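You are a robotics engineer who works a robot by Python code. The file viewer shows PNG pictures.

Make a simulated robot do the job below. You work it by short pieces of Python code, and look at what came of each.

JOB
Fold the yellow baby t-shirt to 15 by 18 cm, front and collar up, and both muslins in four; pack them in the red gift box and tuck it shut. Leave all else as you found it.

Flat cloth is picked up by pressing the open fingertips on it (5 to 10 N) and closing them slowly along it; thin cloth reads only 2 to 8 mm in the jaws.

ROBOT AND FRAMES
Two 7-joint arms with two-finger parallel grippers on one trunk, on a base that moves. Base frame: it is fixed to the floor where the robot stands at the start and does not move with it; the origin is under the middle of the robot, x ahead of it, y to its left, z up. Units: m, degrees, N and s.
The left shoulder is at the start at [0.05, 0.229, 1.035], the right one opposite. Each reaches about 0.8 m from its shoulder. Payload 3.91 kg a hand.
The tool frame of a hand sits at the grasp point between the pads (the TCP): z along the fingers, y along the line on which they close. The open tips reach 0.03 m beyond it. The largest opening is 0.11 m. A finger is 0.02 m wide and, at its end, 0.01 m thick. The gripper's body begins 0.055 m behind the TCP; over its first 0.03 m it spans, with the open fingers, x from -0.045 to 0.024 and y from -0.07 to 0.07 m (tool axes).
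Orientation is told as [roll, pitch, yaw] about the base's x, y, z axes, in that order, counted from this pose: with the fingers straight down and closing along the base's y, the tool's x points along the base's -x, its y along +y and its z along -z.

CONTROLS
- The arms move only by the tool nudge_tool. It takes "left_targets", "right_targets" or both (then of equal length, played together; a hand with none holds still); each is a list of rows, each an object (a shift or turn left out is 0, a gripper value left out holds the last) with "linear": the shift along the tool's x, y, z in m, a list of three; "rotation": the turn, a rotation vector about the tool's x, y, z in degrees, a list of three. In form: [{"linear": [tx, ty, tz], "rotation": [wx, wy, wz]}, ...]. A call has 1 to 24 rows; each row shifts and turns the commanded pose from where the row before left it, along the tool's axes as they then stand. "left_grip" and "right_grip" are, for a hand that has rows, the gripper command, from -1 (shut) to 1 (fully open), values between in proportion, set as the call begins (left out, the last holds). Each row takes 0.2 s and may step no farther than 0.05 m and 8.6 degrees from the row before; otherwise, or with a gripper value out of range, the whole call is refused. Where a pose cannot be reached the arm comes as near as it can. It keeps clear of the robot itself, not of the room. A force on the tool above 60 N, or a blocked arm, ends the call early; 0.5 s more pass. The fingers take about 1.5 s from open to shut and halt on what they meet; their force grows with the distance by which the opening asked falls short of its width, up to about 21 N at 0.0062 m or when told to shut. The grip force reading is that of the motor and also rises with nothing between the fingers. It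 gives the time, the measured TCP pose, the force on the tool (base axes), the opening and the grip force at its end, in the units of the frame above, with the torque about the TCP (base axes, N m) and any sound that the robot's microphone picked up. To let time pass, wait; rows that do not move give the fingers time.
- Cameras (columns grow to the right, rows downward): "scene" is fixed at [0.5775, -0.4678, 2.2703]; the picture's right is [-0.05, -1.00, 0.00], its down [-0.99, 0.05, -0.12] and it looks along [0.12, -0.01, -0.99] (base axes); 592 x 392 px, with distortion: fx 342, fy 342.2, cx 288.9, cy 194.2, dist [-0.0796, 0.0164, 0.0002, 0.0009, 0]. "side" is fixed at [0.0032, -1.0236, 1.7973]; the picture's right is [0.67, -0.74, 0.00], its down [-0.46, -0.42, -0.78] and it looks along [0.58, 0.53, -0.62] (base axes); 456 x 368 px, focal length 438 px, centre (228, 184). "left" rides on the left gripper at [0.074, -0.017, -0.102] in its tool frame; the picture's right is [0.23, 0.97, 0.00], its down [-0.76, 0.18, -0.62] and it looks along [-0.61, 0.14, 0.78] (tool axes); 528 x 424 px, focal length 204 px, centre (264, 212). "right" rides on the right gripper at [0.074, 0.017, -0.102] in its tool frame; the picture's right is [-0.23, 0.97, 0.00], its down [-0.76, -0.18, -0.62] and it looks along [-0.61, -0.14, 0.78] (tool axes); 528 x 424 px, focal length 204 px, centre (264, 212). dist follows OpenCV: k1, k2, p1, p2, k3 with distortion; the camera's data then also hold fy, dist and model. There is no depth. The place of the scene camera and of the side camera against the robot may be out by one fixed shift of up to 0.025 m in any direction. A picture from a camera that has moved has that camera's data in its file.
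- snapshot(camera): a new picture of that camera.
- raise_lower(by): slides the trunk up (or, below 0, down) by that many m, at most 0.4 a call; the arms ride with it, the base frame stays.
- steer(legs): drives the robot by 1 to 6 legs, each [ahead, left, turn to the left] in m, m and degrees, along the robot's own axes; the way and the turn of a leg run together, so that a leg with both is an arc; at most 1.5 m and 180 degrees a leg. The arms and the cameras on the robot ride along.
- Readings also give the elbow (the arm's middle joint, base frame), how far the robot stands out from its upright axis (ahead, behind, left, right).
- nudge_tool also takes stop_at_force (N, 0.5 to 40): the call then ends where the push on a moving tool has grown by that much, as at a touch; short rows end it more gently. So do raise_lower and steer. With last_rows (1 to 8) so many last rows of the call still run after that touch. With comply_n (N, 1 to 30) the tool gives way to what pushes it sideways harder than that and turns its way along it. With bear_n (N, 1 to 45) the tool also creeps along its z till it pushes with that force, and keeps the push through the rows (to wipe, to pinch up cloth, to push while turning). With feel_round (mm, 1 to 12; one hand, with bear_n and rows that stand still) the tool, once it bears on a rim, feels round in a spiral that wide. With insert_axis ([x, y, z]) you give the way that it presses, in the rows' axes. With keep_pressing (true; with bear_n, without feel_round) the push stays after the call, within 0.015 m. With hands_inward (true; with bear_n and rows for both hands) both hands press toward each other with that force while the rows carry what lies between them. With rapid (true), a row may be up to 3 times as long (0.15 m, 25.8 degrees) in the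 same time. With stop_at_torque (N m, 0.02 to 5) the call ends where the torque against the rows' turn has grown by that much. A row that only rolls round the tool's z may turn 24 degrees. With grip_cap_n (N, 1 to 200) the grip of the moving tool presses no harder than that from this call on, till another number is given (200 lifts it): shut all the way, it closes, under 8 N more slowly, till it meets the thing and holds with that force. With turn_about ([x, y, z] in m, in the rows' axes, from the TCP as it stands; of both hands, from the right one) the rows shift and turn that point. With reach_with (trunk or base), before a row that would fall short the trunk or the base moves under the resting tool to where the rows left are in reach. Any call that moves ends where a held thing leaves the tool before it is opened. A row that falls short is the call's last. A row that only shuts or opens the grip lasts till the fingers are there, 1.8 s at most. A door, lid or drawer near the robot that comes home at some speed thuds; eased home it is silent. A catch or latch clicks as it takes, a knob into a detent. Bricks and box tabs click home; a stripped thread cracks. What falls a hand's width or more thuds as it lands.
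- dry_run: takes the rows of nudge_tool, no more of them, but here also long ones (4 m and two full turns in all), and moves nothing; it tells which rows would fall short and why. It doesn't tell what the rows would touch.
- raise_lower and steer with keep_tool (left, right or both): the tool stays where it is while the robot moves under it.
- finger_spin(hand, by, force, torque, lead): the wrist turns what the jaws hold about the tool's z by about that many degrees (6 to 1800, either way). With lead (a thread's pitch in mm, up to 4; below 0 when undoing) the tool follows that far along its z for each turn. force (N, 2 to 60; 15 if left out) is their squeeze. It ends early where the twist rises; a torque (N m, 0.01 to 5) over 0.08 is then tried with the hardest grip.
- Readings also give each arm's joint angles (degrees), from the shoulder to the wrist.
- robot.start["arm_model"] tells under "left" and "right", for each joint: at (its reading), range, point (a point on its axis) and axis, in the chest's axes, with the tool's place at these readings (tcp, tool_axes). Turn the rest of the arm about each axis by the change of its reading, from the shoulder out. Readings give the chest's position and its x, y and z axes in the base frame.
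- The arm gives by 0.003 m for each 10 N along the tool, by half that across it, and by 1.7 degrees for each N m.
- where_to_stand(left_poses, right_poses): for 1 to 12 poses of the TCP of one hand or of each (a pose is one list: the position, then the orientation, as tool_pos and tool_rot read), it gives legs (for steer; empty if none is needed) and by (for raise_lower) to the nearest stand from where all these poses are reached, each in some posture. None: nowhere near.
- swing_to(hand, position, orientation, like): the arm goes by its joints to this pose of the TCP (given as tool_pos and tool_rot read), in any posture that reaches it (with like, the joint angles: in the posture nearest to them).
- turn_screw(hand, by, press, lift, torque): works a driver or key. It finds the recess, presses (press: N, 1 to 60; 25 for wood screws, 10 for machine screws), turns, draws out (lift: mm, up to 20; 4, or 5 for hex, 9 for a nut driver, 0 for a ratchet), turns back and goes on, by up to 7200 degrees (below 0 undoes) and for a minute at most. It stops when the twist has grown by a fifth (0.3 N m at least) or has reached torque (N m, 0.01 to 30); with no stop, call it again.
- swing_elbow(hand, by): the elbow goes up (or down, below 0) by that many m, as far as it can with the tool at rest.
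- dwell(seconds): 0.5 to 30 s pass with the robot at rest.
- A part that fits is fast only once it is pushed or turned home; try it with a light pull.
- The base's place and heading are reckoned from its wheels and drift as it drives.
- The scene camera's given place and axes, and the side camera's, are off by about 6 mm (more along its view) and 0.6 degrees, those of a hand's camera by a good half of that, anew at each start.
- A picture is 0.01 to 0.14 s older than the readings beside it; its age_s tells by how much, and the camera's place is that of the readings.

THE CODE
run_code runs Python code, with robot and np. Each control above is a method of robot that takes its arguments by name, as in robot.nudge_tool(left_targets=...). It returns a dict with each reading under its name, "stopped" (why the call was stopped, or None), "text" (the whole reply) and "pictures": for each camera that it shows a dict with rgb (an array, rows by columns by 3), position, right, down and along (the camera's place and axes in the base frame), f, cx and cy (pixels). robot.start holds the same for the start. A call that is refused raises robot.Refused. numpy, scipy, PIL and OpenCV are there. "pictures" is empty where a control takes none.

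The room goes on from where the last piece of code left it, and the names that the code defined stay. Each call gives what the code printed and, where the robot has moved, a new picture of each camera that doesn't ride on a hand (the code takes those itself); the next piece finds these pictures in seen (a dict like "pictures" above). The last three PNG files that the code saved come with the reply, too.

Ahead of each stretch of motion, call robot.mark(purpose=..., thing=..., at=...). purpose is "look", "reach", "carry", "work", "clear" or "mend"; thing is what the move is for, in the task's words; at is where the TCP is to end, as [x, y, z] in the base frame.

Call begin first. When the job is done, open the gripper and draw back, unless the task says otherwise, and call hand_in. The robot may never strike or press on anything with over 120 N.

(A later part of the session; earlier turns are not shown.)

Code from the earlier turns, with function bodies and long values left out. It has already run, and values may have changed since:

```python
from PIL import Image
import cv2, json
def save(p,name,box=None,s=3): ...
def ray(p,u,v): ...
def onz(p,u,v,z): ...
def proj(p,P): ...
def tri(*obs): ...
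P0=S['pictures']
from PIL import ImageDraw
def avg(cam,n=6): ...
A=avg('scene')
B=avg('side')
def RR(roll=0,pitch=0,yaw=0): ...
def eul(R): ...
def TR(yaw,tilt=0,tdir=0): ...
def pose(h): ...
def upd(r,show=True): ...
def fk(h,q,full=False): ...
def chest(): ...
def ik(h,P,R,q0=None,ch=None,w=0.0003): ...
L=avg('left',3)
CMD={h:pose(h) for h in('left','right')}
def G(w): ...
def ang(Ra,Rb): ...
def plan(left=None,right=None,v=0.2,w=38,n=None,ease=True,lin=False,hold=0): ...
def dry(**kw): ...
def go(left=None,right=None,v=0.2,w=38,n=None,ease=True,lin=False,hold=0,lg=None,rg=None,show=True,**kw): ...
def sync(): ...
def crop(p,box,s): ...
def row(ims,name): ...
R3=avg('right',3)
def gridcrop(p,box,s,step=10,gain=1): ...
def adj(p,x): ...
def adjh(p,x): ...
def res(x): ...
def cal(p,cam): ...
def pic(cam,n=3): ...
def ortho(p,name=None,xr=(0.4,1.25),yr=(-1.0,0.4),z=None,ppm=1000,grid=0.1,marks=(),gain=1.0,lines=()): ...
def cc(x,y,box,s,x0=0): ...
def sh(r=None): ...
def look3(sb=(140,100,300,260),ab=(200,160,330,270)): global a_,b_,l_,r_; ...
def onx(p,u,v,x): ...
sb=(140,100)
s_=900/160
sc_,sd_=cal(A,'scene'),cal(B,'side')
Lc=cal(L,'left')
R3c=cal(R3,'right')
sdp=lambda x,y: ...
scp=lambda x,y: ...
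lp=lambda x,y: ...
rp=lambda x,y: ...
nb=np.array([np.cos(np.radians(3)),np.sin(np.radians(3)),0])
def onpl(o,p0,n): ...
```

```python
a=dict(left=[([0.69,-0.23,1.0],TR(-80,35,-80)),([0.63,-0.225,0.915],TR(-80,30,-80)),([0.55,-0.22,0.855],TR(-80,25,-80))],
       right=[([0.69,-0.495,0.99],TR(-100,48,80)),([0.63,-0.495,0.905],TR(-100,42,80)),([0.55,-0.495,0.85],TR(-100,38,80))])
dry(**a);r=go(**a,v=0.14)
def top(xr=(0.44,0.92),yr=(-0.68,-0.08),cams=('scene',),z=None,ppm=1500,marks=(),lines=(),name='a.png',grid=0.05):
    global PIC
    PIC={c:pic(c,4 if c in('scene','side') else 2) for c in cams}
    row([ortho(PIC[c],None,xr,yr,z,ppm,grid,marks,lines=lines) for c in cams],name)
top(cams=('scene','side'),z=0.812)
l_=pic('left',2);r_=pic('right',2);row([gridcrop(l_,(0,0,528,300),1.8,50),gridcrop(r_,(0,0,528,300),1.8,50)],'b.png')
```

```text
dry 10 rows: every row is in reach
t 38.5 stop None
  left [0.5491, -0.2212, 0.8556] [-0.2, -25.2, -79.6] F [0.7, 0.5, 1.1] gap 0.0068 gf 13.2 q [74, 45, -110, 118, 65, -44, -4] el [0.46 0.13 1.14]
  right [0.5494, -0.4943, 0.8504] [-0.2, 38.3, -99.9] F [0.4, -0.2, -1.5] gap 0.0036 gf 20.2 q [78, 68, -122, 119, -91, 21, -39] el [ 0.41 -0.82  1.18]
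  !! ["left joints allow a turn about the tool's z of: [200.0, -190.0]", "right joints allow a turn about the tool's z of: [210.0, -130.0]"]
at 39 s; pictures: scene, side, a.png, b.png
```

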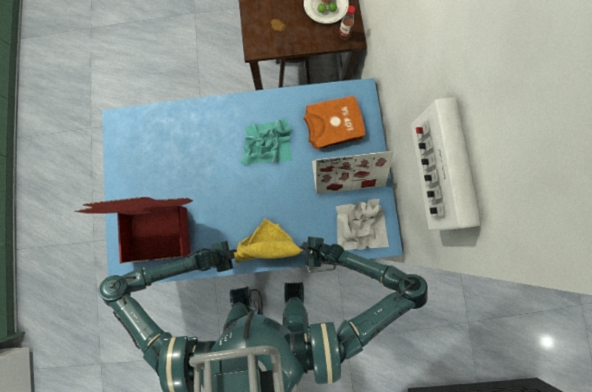

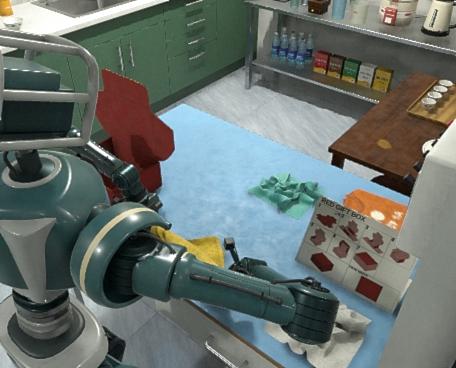

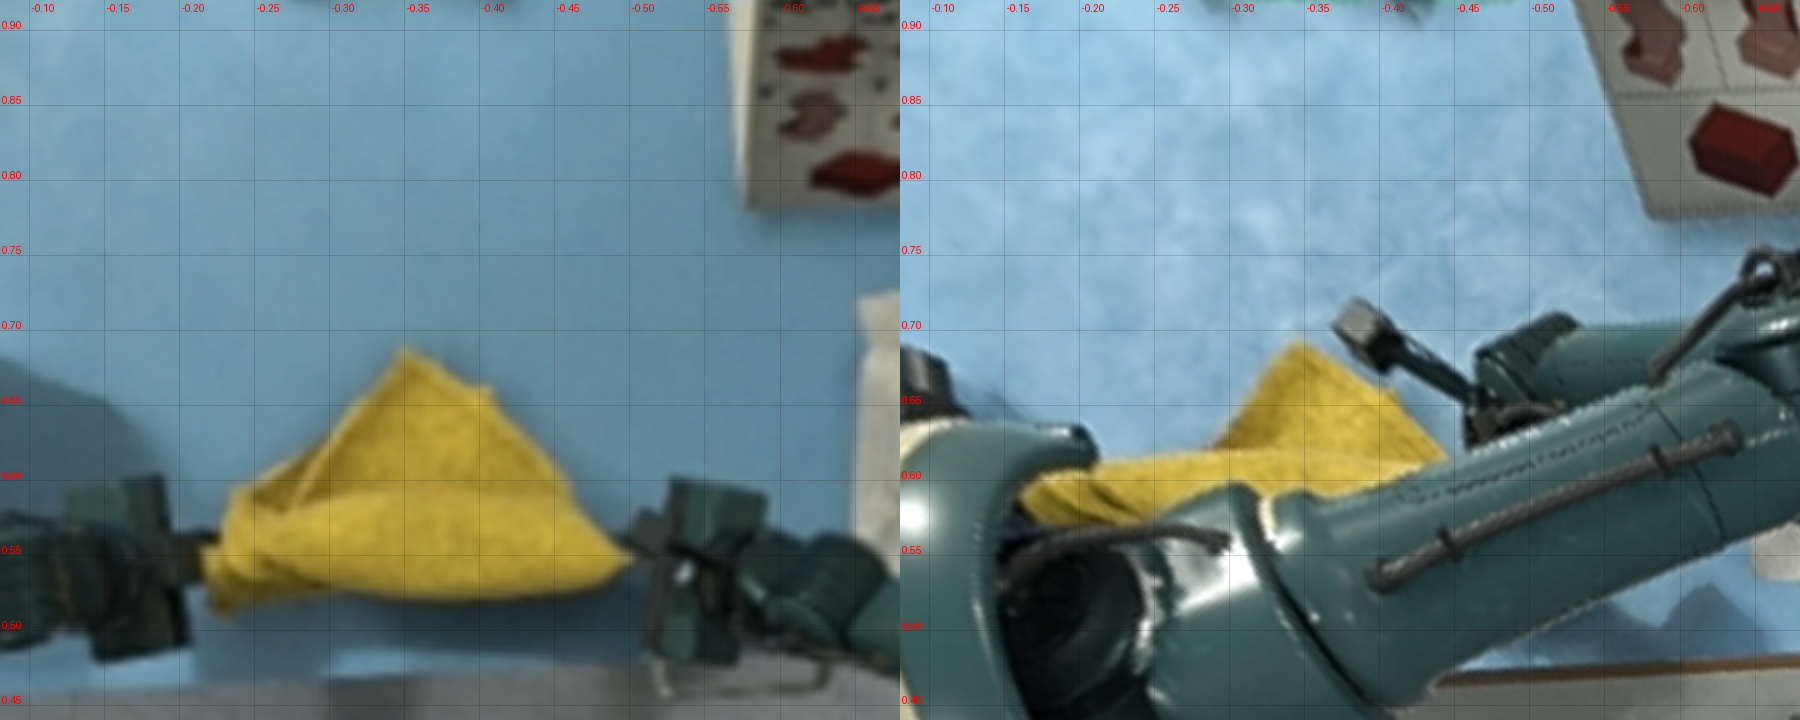

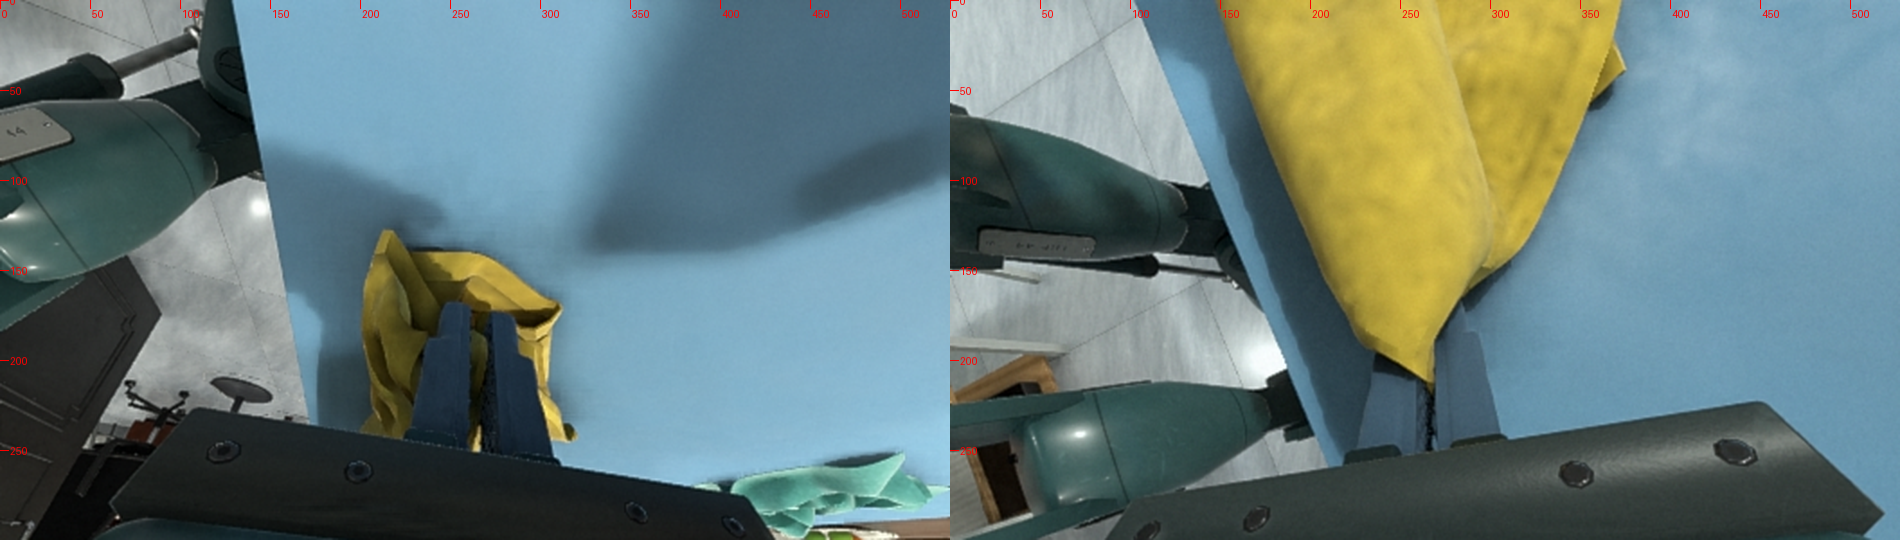

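```python
robot.mark(purpose='reach',thing='yellow baby t-shirt',at=[0.68,-0.35,0.835])
go(left=[CMD['left'][0]],n=1,hold=2,lg=0.04,show=False)
r=go(left=[([0.55,-0.195,0.91],TR(-75,22,-80)),([0.62,-0.26,0.94],TR(-50,10,-80)),([0.69,-0.33,0.925],TR(-20))],v=0.18)
top(cams=('scene','left'),z=0.812,xr=(0.46,0.80),yr=(-0.56,-0.14),ppm=2100)
save(PIC['left'],'b.png',None,2.5)
```

```text
t 42.5 stop None
  left [0.6894, -0.3303, 0.9246] [0.1, -0.2, -20.1] F [-0.2, 0.2, 0.3] gap 0.04 gf 0.0 q [85, 5, -101, 73, 88, -77, 46] el [ 0.55 -0.07  1.18]
  right [0.5498, -0.4941, 0.8507] [-0.3, 38.3, -99.9] F [0.5, -0.2, -1.2] gap 0.0036 gf 21.0 q [78, 68, -122, 119, -91, 21, -38] el [ 0.41 -0.82  1.18]
  !! ["left joints allow a turn about the tool's z of: [210.0, -120.0]"]
at 42 s; pictures: scene, side, a.png, b.png
```

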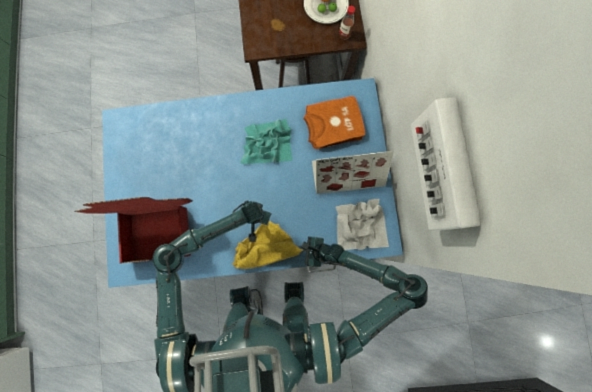

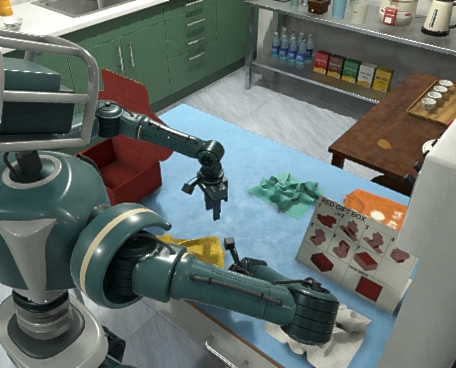

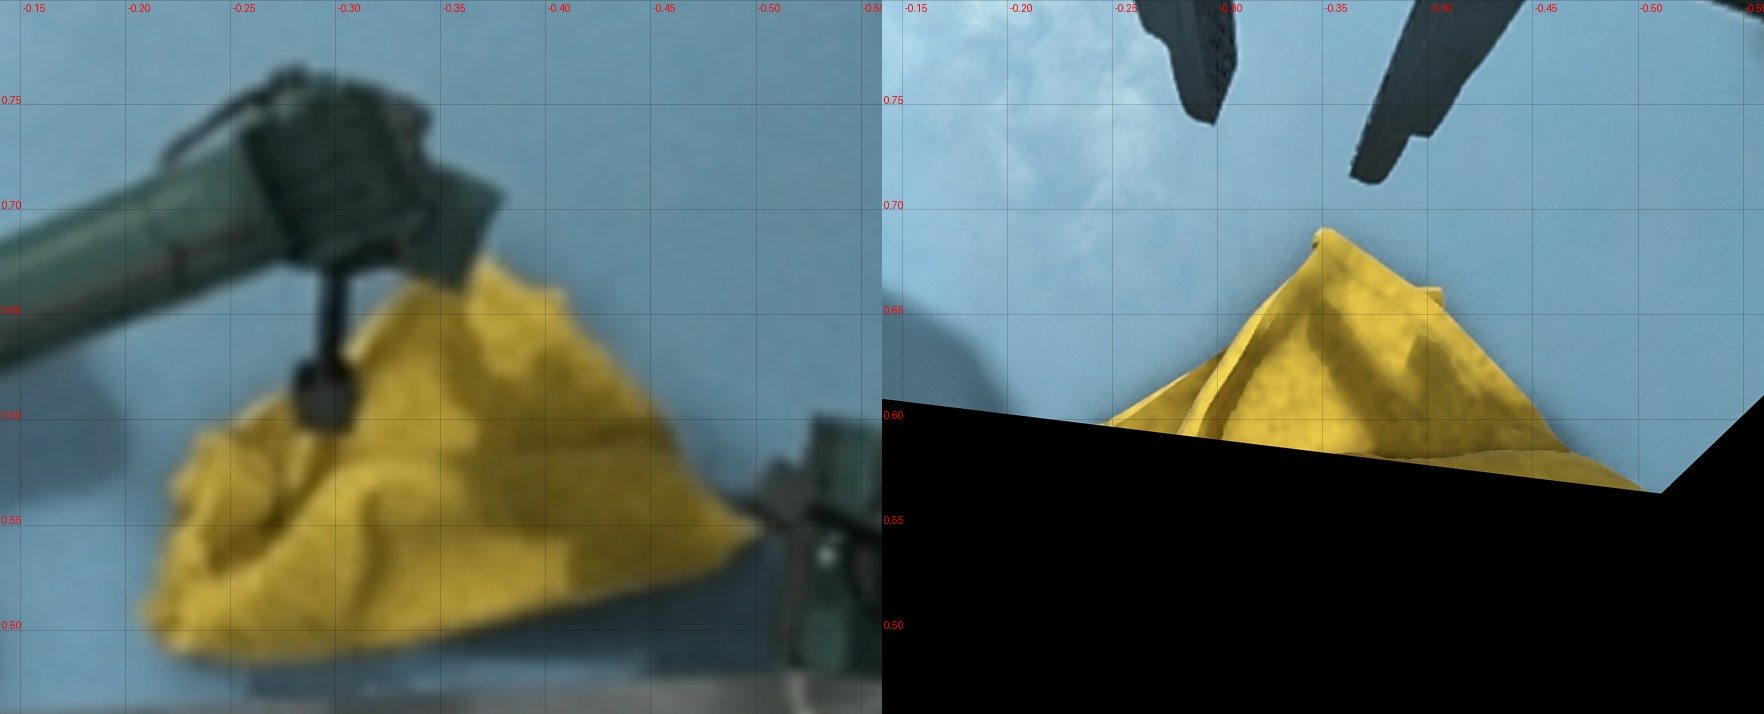

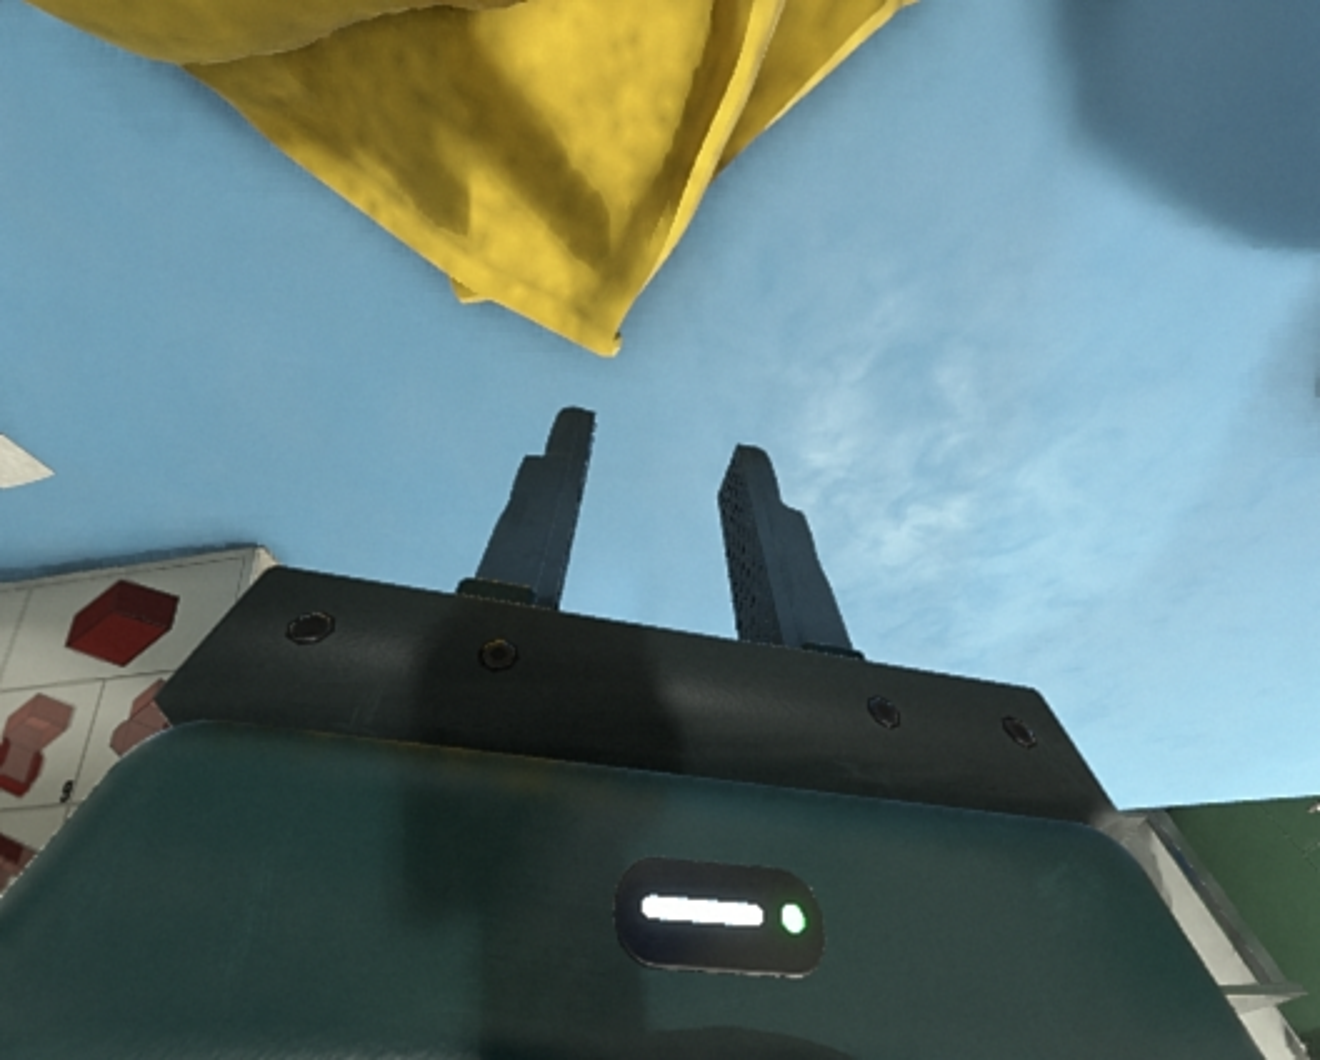

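```python
go(left=[([0.682,-0.351,0.87],TR(-6)),([0.680,-0.354,0.838],TR(-5))],v=0.12,show=False)
Z={'linear':[0,0,0]}
r=upd(robot.nudge_tool(left_targets=[Z]*3,bear_n=6));sync()
p1=pic('left',2)
r=upd(robot.nudge_tool(left_targets=[Z]*6,left_grip=-1,bear_n=5));sync()
p2=pic('left',2)
row([gridcrop(p1,(150,60,380,260),4,20),gridcrop(p2,(150,60,380,260),4,20)],'a.png')
```

```text
t 44.9 stop None
  left [0.6801, -0.3535, 0.831] [0.1, 0.2, -5.1] F [0.0, 0.2, 0.7] gap 0.04 gf 0.0 q [75, -2, -106, 62, 83, -70, 60] el [ 0.54 -0.11  1.13]
  right [0.5497, -0.4941, 0.8506] [-0.3, 38.3, -99.9] F [0.6, -0.2, -1.2] gap 0.0036 gf 21.2 q [78, 68, -122, 119, -91, 21, -38] el [ 0.41 -0.82  1.18]
  !! ["left joints allow a turn about the tool's z of: [230.0, -110.0]"]
t 47.3 stop None
  left [0.6801, -0.3543, 0.8296] [0.1, 0.2, -5.2] F [-0.3, 1.1, 5.0] gap 0.0025 gf 20.4 q [74, -3, -106, 61, 83, -70, 59] el [ 0.54 -0.11  1.12]
  right [0.5495, -0.494, 0.8507] [-0.2, 38.3, -99.9] F [0.6, 0.0, -1.3] gap 0.0036 gf 20.6 q [78, 68, -122, 119, -91, 21, -38] el [ 0.41 -0.82  1.18]
  !! ["left joints allow a turn about the tool's z of: [230.0, -110.0]"]
at 47 s; pictures: scene, side, a.png
```

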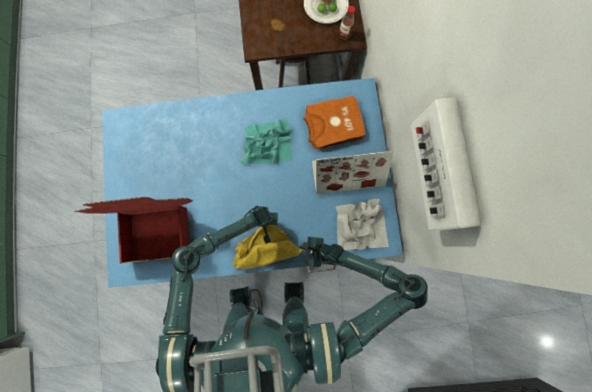

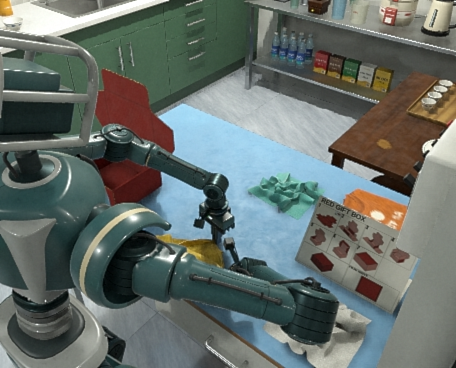

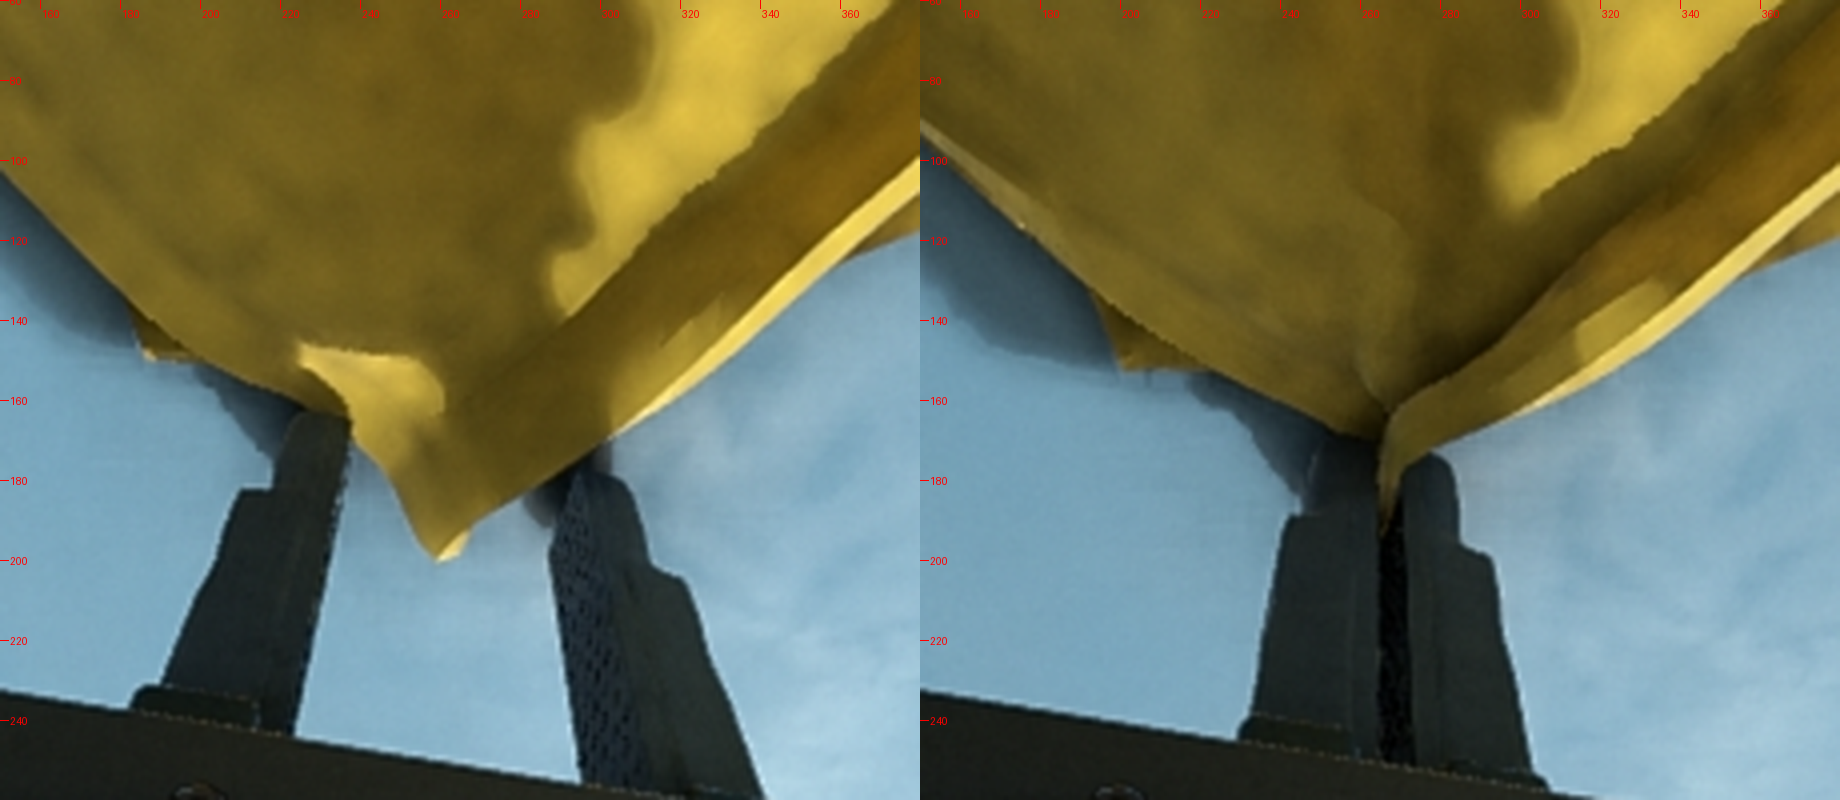

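```python
def pair(c,az,d,z):
    u=np.array([np.cos(np.radians(az)),np.sin(np.radians(az)),0]);c=np.array([c[0],c[1],z])
    return c-u*d/2,c+u*d/2
l1,r1=pair((0.62,-0.41),-115,0.195,0.98);l2,r2=pair((0.635,-0.42),-65,0.2,1.12);l3,r3=pair((0.64,-0.46),3,0.205,1.19)
dz=np.array([0,0,0.015])
a=dict(left=[(l1+dz,TR(20)),(l2+dz,TR(60,10,-60)),(l3+dz,TR(100,20,-70))],right=[(r1,TR(-85,20,80)),(r2,TR(-40,15,60)),(r3,TR(15,15,30))])
dry(**a)
for h in a:
    q=None
    for P,R in a[h]:
        o=ik(h,P,R,q);q=o[0];print(h,P.round(3),o)
l4,r4_=pair((0.64,-0.21),3,0.21,0.84)
print(ik('left',l4,TR(105)),ik('right',r4_,TR(20,20,50)))
```

```text
dry 19 rows: every row is in reach
left [ 0.661 -0.322  0.995] (array([ 92.,  10., -97.,  85.,  92., -83.,  92.]), 0.0, 0.0, array([ 0.55, -0.04,  1.22]))
left [ 0.593 -0.329  1.135] (array([106.,  17., -87., 104., 103., -84., 145.]), 0.0, 0.0, array([ 0.53, -0.  ,  1.3 ]))
left [ 0.538 -0.465  1.205] (array([ 150.,   -7., -115.,   94.,  155.,  -49.,  169.]), 0.0, 0.0, array([ 0.41, -0.14,  1.47]))
right [ 0.579 -0.498  0.98 ] (array([ 102.,   66., -115.,  128.,  -89.,   56.,  -33.]), 0.0, 0.0, array([ 0.43, -0.82,  1.23]))
right [ 0.677 -0.511  1.12 ] (array([ 113.,   55., -103.,  107.,  -74.,   78.,  -86.]), 0.0, 0.0, array([ 0.46, -0.78,  1.29]))
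right [ 0.742 -0.455  1.19 ] (array([ 115.,   37.,  -98.,   88.,  -76.,   85., -141.]), 0.0, 0.0, array([ 0.51, -0.71,  1.32]))
(array([  31.,   28.,  -61.,  114.,   42., -103.,  169.]), 0.0, 0.0, array([0.39, 0.04, 0.98])) (array([  80.,   -5., -116.,   55.,  -90.,   44., -132.]), 0.0, 0.0, array([ 0.57, -0.49,  1.15]))
at 47 s; pictures: scene, side
```

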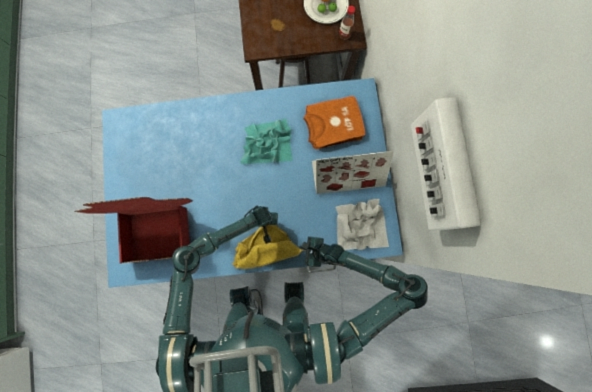

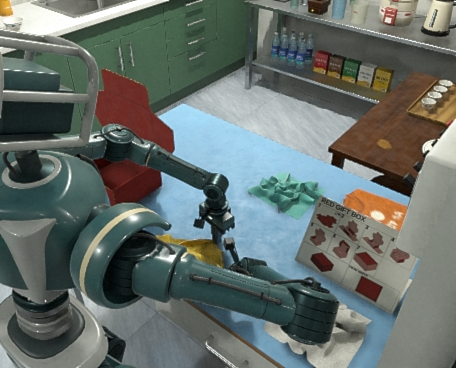

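```python
robot.mark(purpose='work',thing='yellow baby t-shirt',at=[0.54,-0.465,1.19])
l3,r3=pair((0.645,-0.45),3,0.205,1.19)
a=dict(left=[(l1+dz,TR(15)),(l2+dz,TR(45,10,-60)),(l3+dz,TR(68,20,-70))],right=[(r1,TR(-85,20,80)),(r2,TR(-40,15,60)),(r3,TR(10,15,30))])
d=dry(**a)
if 'every row' in d['text']:
    r=go(**a,v=0.18);look3(sb=(150,100,310,260))
```

```text
dry 19 rows: every row is in reach
t 51.6 stop None
  left [0.5425, -0.4547, 1.2028] [-14.1, 14.9, 66.5] F [2.1, 0.9, 0.7] gap 0.0025 gf 20.8 q [112, 0, -79, 96, 104, -80, 165] el [ 0.53 -0.1   1.33]
  right [0.7476, -0.4443, 1.1895] [4.9, -14.1, 9.3] F [-1.7, -0.2, -0.4] gap 0.0032 gf 21.0 q [115, 35, -97, 87, -77, 85, -135] el [ 0.52 -0.7   1.32]
  !! ["left joints allow a turn about the tool's z of: [330.0, -10.0]", "right joints allow a turn about the tool's z of: [320.0, -30.0]"]
at 54 s; pictures: scene, side, a.png, b.png
```

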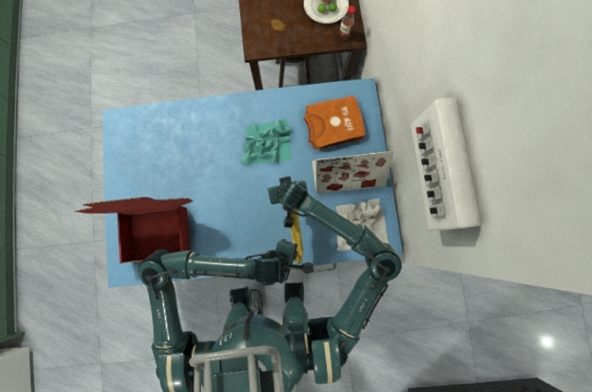

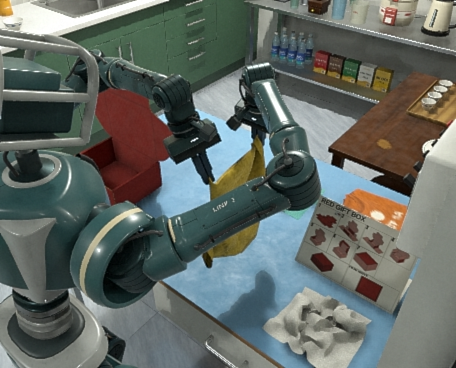

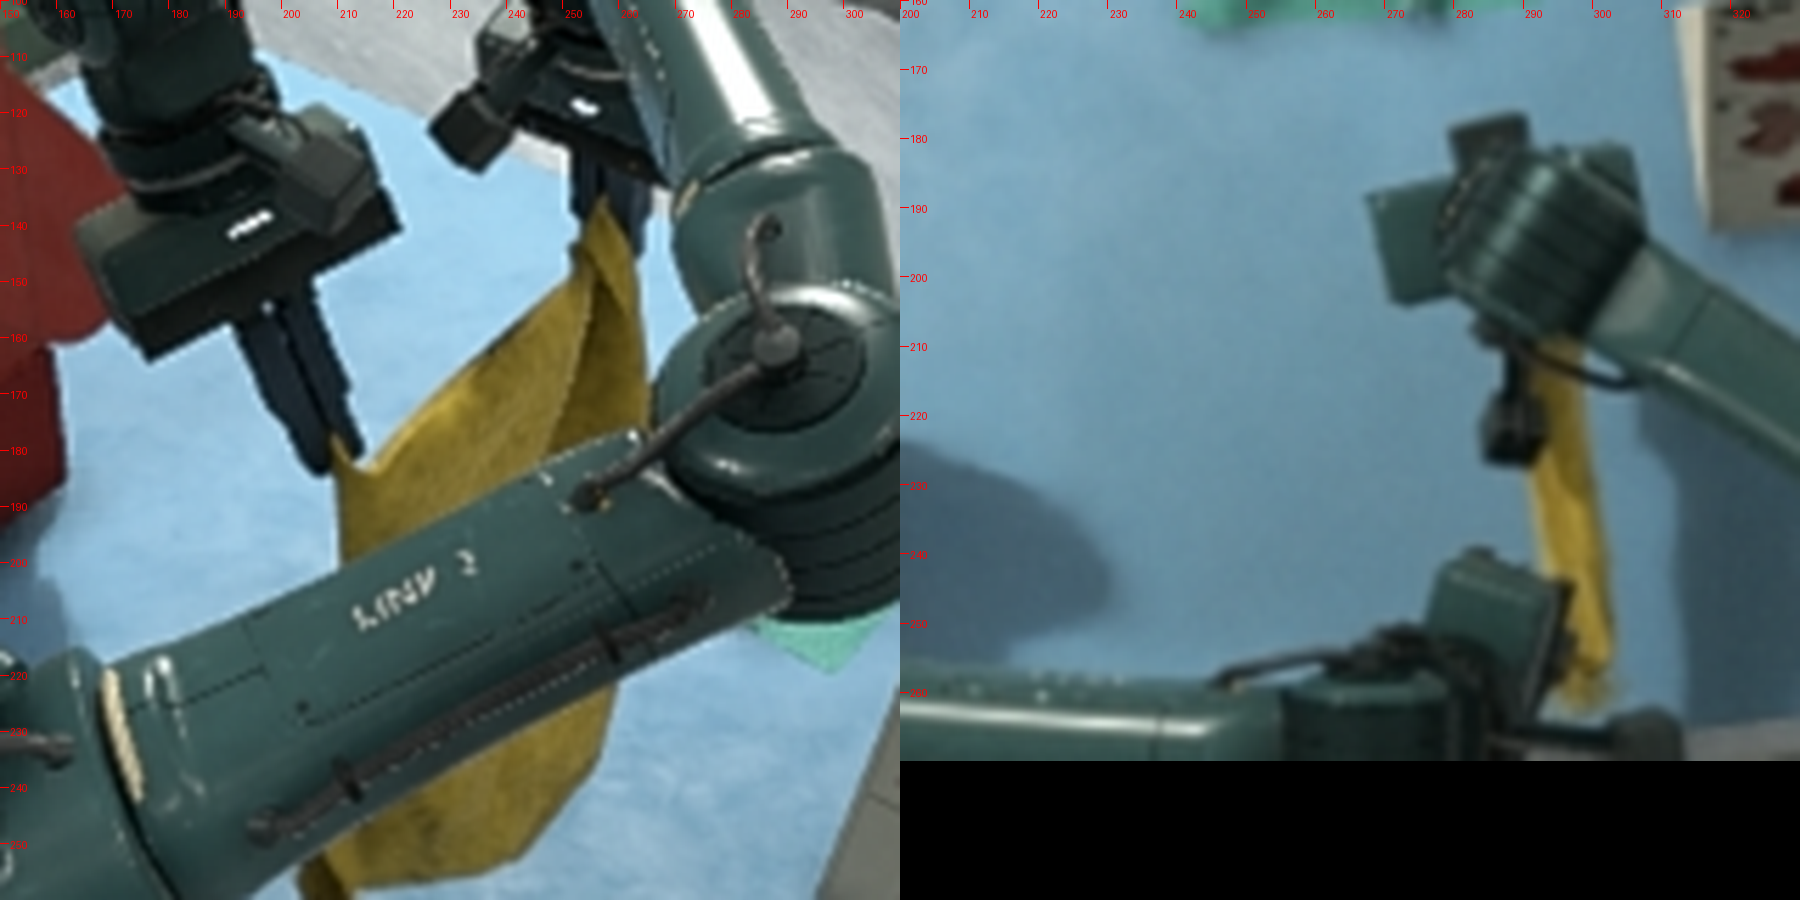

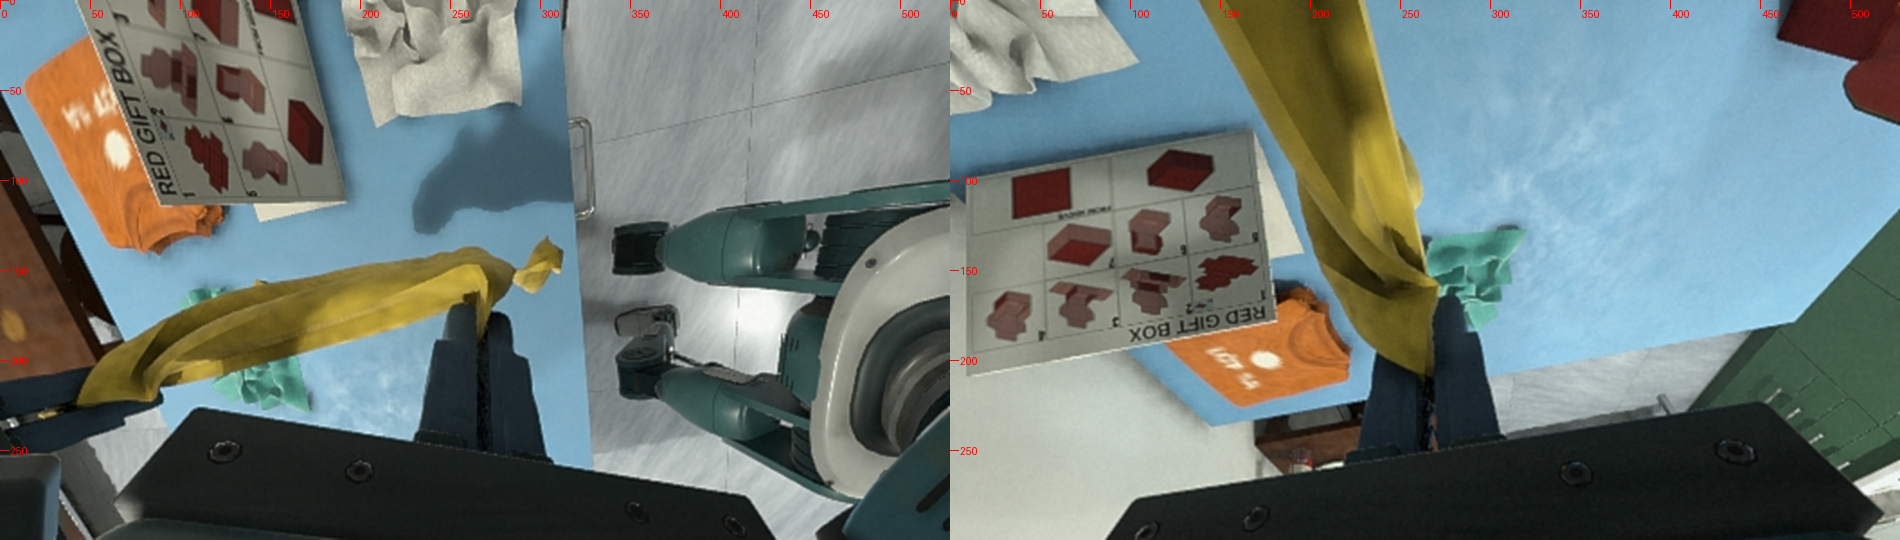

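```python
def vplane(p,p0,u,ar,zr,ppm=2000,name=None):
    A_=np.arange(ar[0],ar[1],1/ppm);Zs=np.arange(zr[1],zr[0],-1/ppm)
    AA,ZZ=np.meshgrid(A_,Zs);PP=np.array(p0)[None]+AA.reshape(-1,1)*np.array(u)[None];PP[:,2]=ZZ.ravel()
    uv=(proj(p,PP)-.5).reshape(*AA.shape,2).astype(np.float32)
    I=Image.fromarray(cv2.remap(p['rgb'],uv[...,0],uv[...,1],cv2.INTER_CUBIC));d=ImageDraw.Draw(I,'RGBA')
    for a in np.arange(np.ceil(ar[0]*20)/20,ar[1],.05): c=(a-ar[0])*ppm;d.line([(c,0),(c,I.height)],fill=(0,0,0,50));d.text((c+2,2),'%.2f'%a,fill='red')
    for z in np.arange(np.ceil(zr[0]*20)/20,zr[1],.05): c=(zr[1]-z)*ppm;d.line([(0,c),(I.width,c)],fill=(0,0,0,50));d.text((2,c-11),'%.2f'%z,fill='red')
    if name: I.save(name)
    return I
vplane(b_,[0,-0.495,0],[1,0.05,0],(0.42,0.87),(0.78,1.25),name='a.png')
row([gridcrop(l_,(20,110,330,240),5)],'b.png')
```

```text
at 54 s; pictures: a.png, b.png
```

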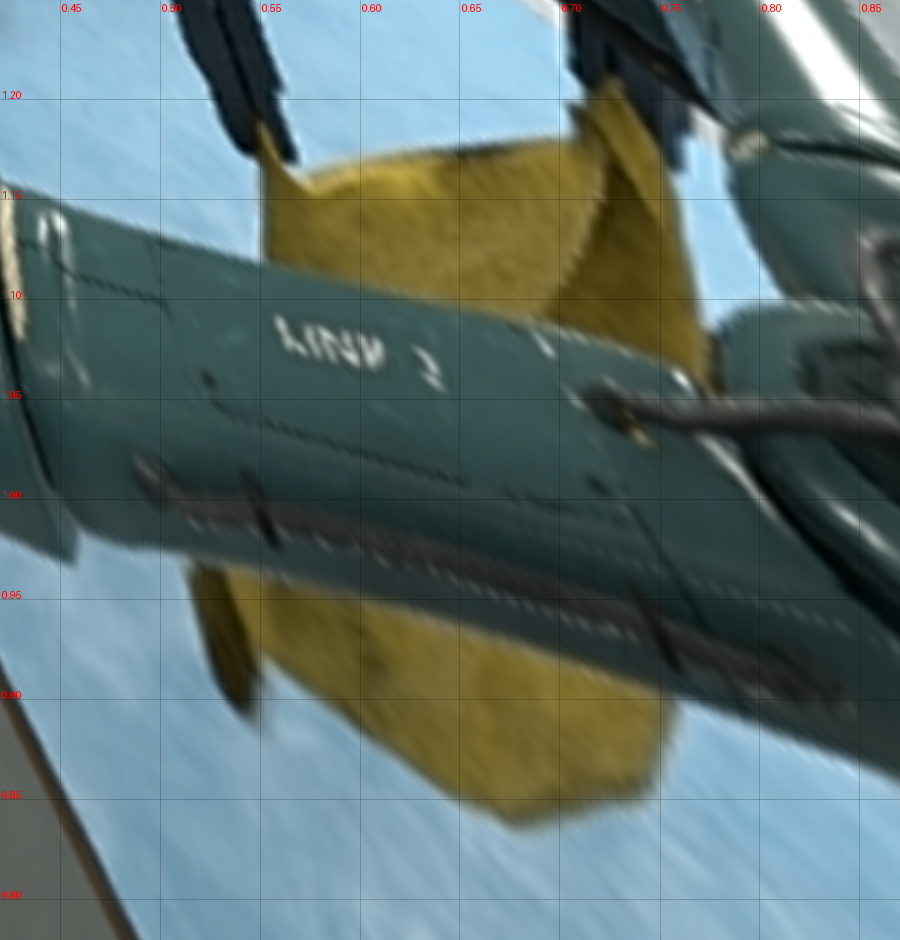

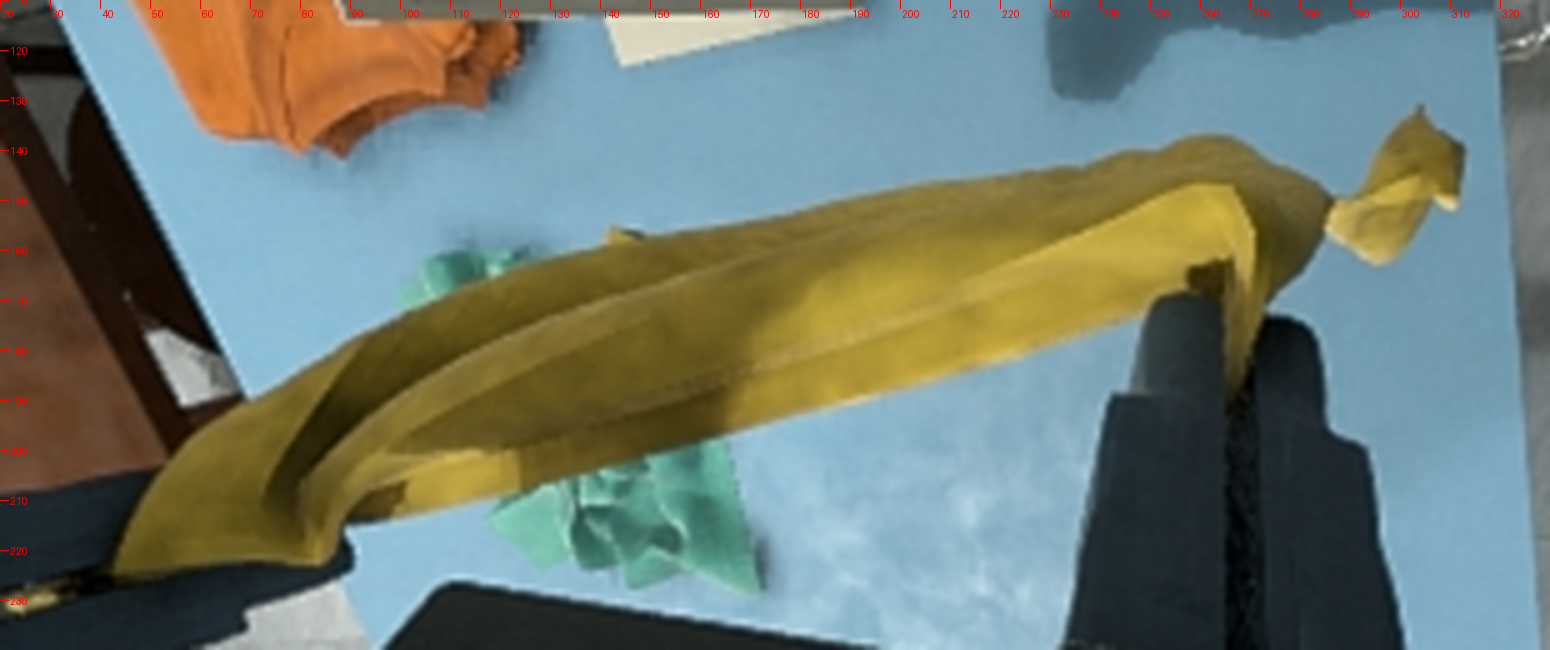

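```python
robot.mark(purpose='work',thing='yellow baby t-shirt',at=[0.535,-0.21,0.84])
pl=[pair((0.65,-0.49),3,0.203,1.14),pair((0.648,-0.42),3,0.203,1.03),pair((0.644,-0.30),3,0.203,0.905),pair((0.64,-0.205),3,0.203,0.84)]
a=dict(left=[(pl[0][0]+dz,TR(68,20,-70)),(pl[1][0]+dz*.6,TR(68,12,-70)),(pl[2][0]+dz*.3,TR(68,8,-70)),(pl[3][0],TR(68,5,-70))],
       right=[(pl[0][1],TR(10,15,30)),(pl[1][1],TR(12,15,40)),(pl[2][1],TR(15,18,45)),(pl[3][1],TR(15,20,50))])
d=dry(**a)
if 'every row' in d['text']:
    r=go(**a,v=0.16);top(cams=('scene','side'),z=0.808,xr=(0.42,0.88),yr=(-0.66,-0.10),ppm=1600)
    l_=pic('left',2);r_=pic('right',2);row([gridcrop(l_,(0,0,528,300),1.8,50),gridcrop(r_,(0,0,528,300),1.8,50)],'b.png')
```

```text
dry 14 rows: every row is in reach
t 57.9 stop None
  left [0.5385, -0.2094, 0.8412] [-3.2, 3.5, 67.9] F [1.2, 0.3, 0.5] gap 0.0025 gf 20.6 q [83, 32, -120, 116, 66, -59, 157] el [0.51 0.07 1.17]
  right [0.741, -0.1984, 0.8404] [11.7, -16.2, 13.3] F [-0.7, -0.3, -0.7] gap 0.0032 gf 20.9 q [76, -4, -108, 54, -99, 49, -127] el [ 0.56 -0.49  1.13]
  !! ["left joints allow a turn about the tool's z of: [340.0, -20.0]", "right joints allow a turn about the tool's z of: [320.0, -40.0]"]
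at 58 s; pictures: scene, side, a.png, b.png
```

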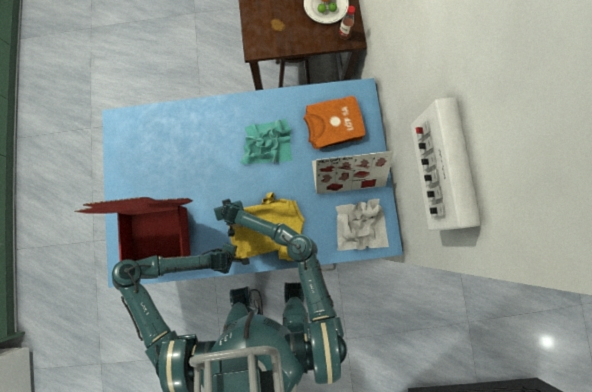

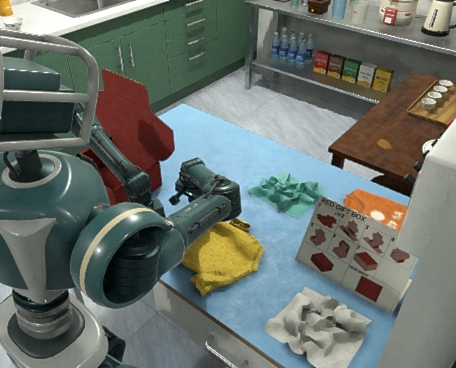

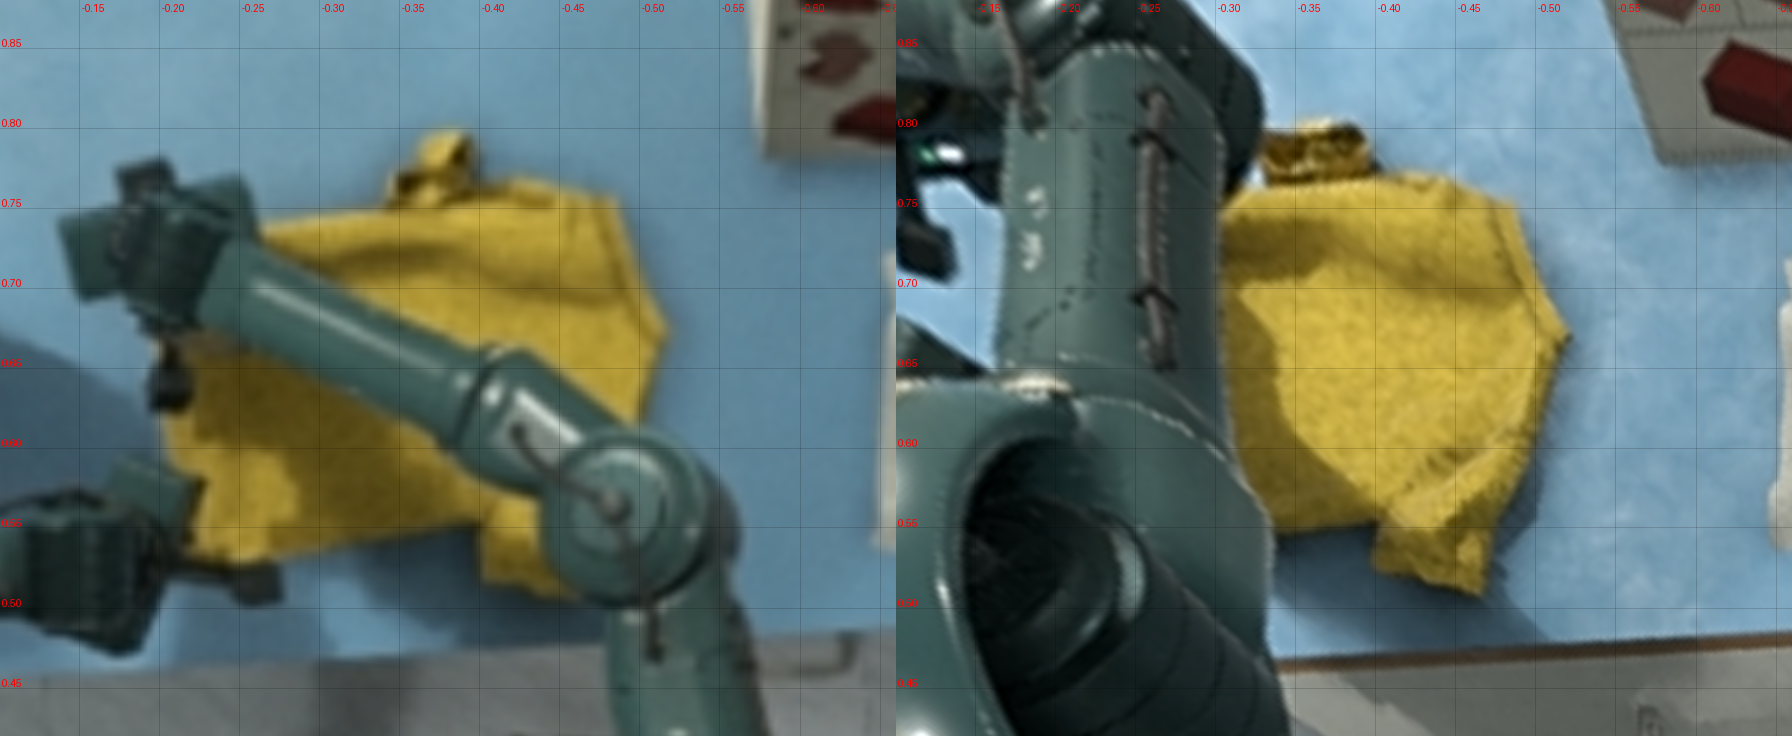

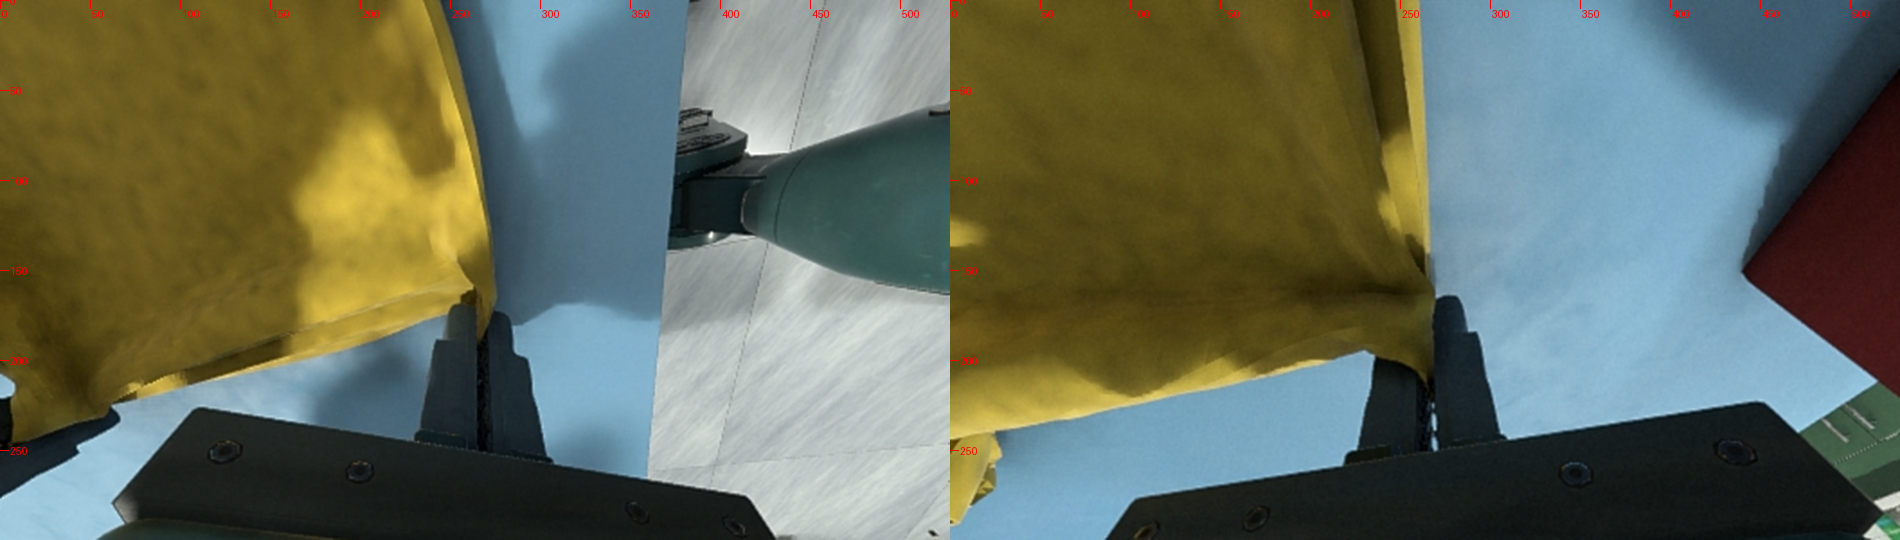

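```python
b_=pic('side',12)
row([gridcrop(b_,(175,208,275,302),12,gain=1.15)],'a.png')
a_=pic('scene',12)
row([gridcrop(a_,(225,183,315,270),12,gain=1.15)],'b.png')
row([gridcrop(r_,(0,200,80,300),9,gain=1.15)],'c.png')
```

```text
at 58 s; pictures: a.png, b.png, c.png
```

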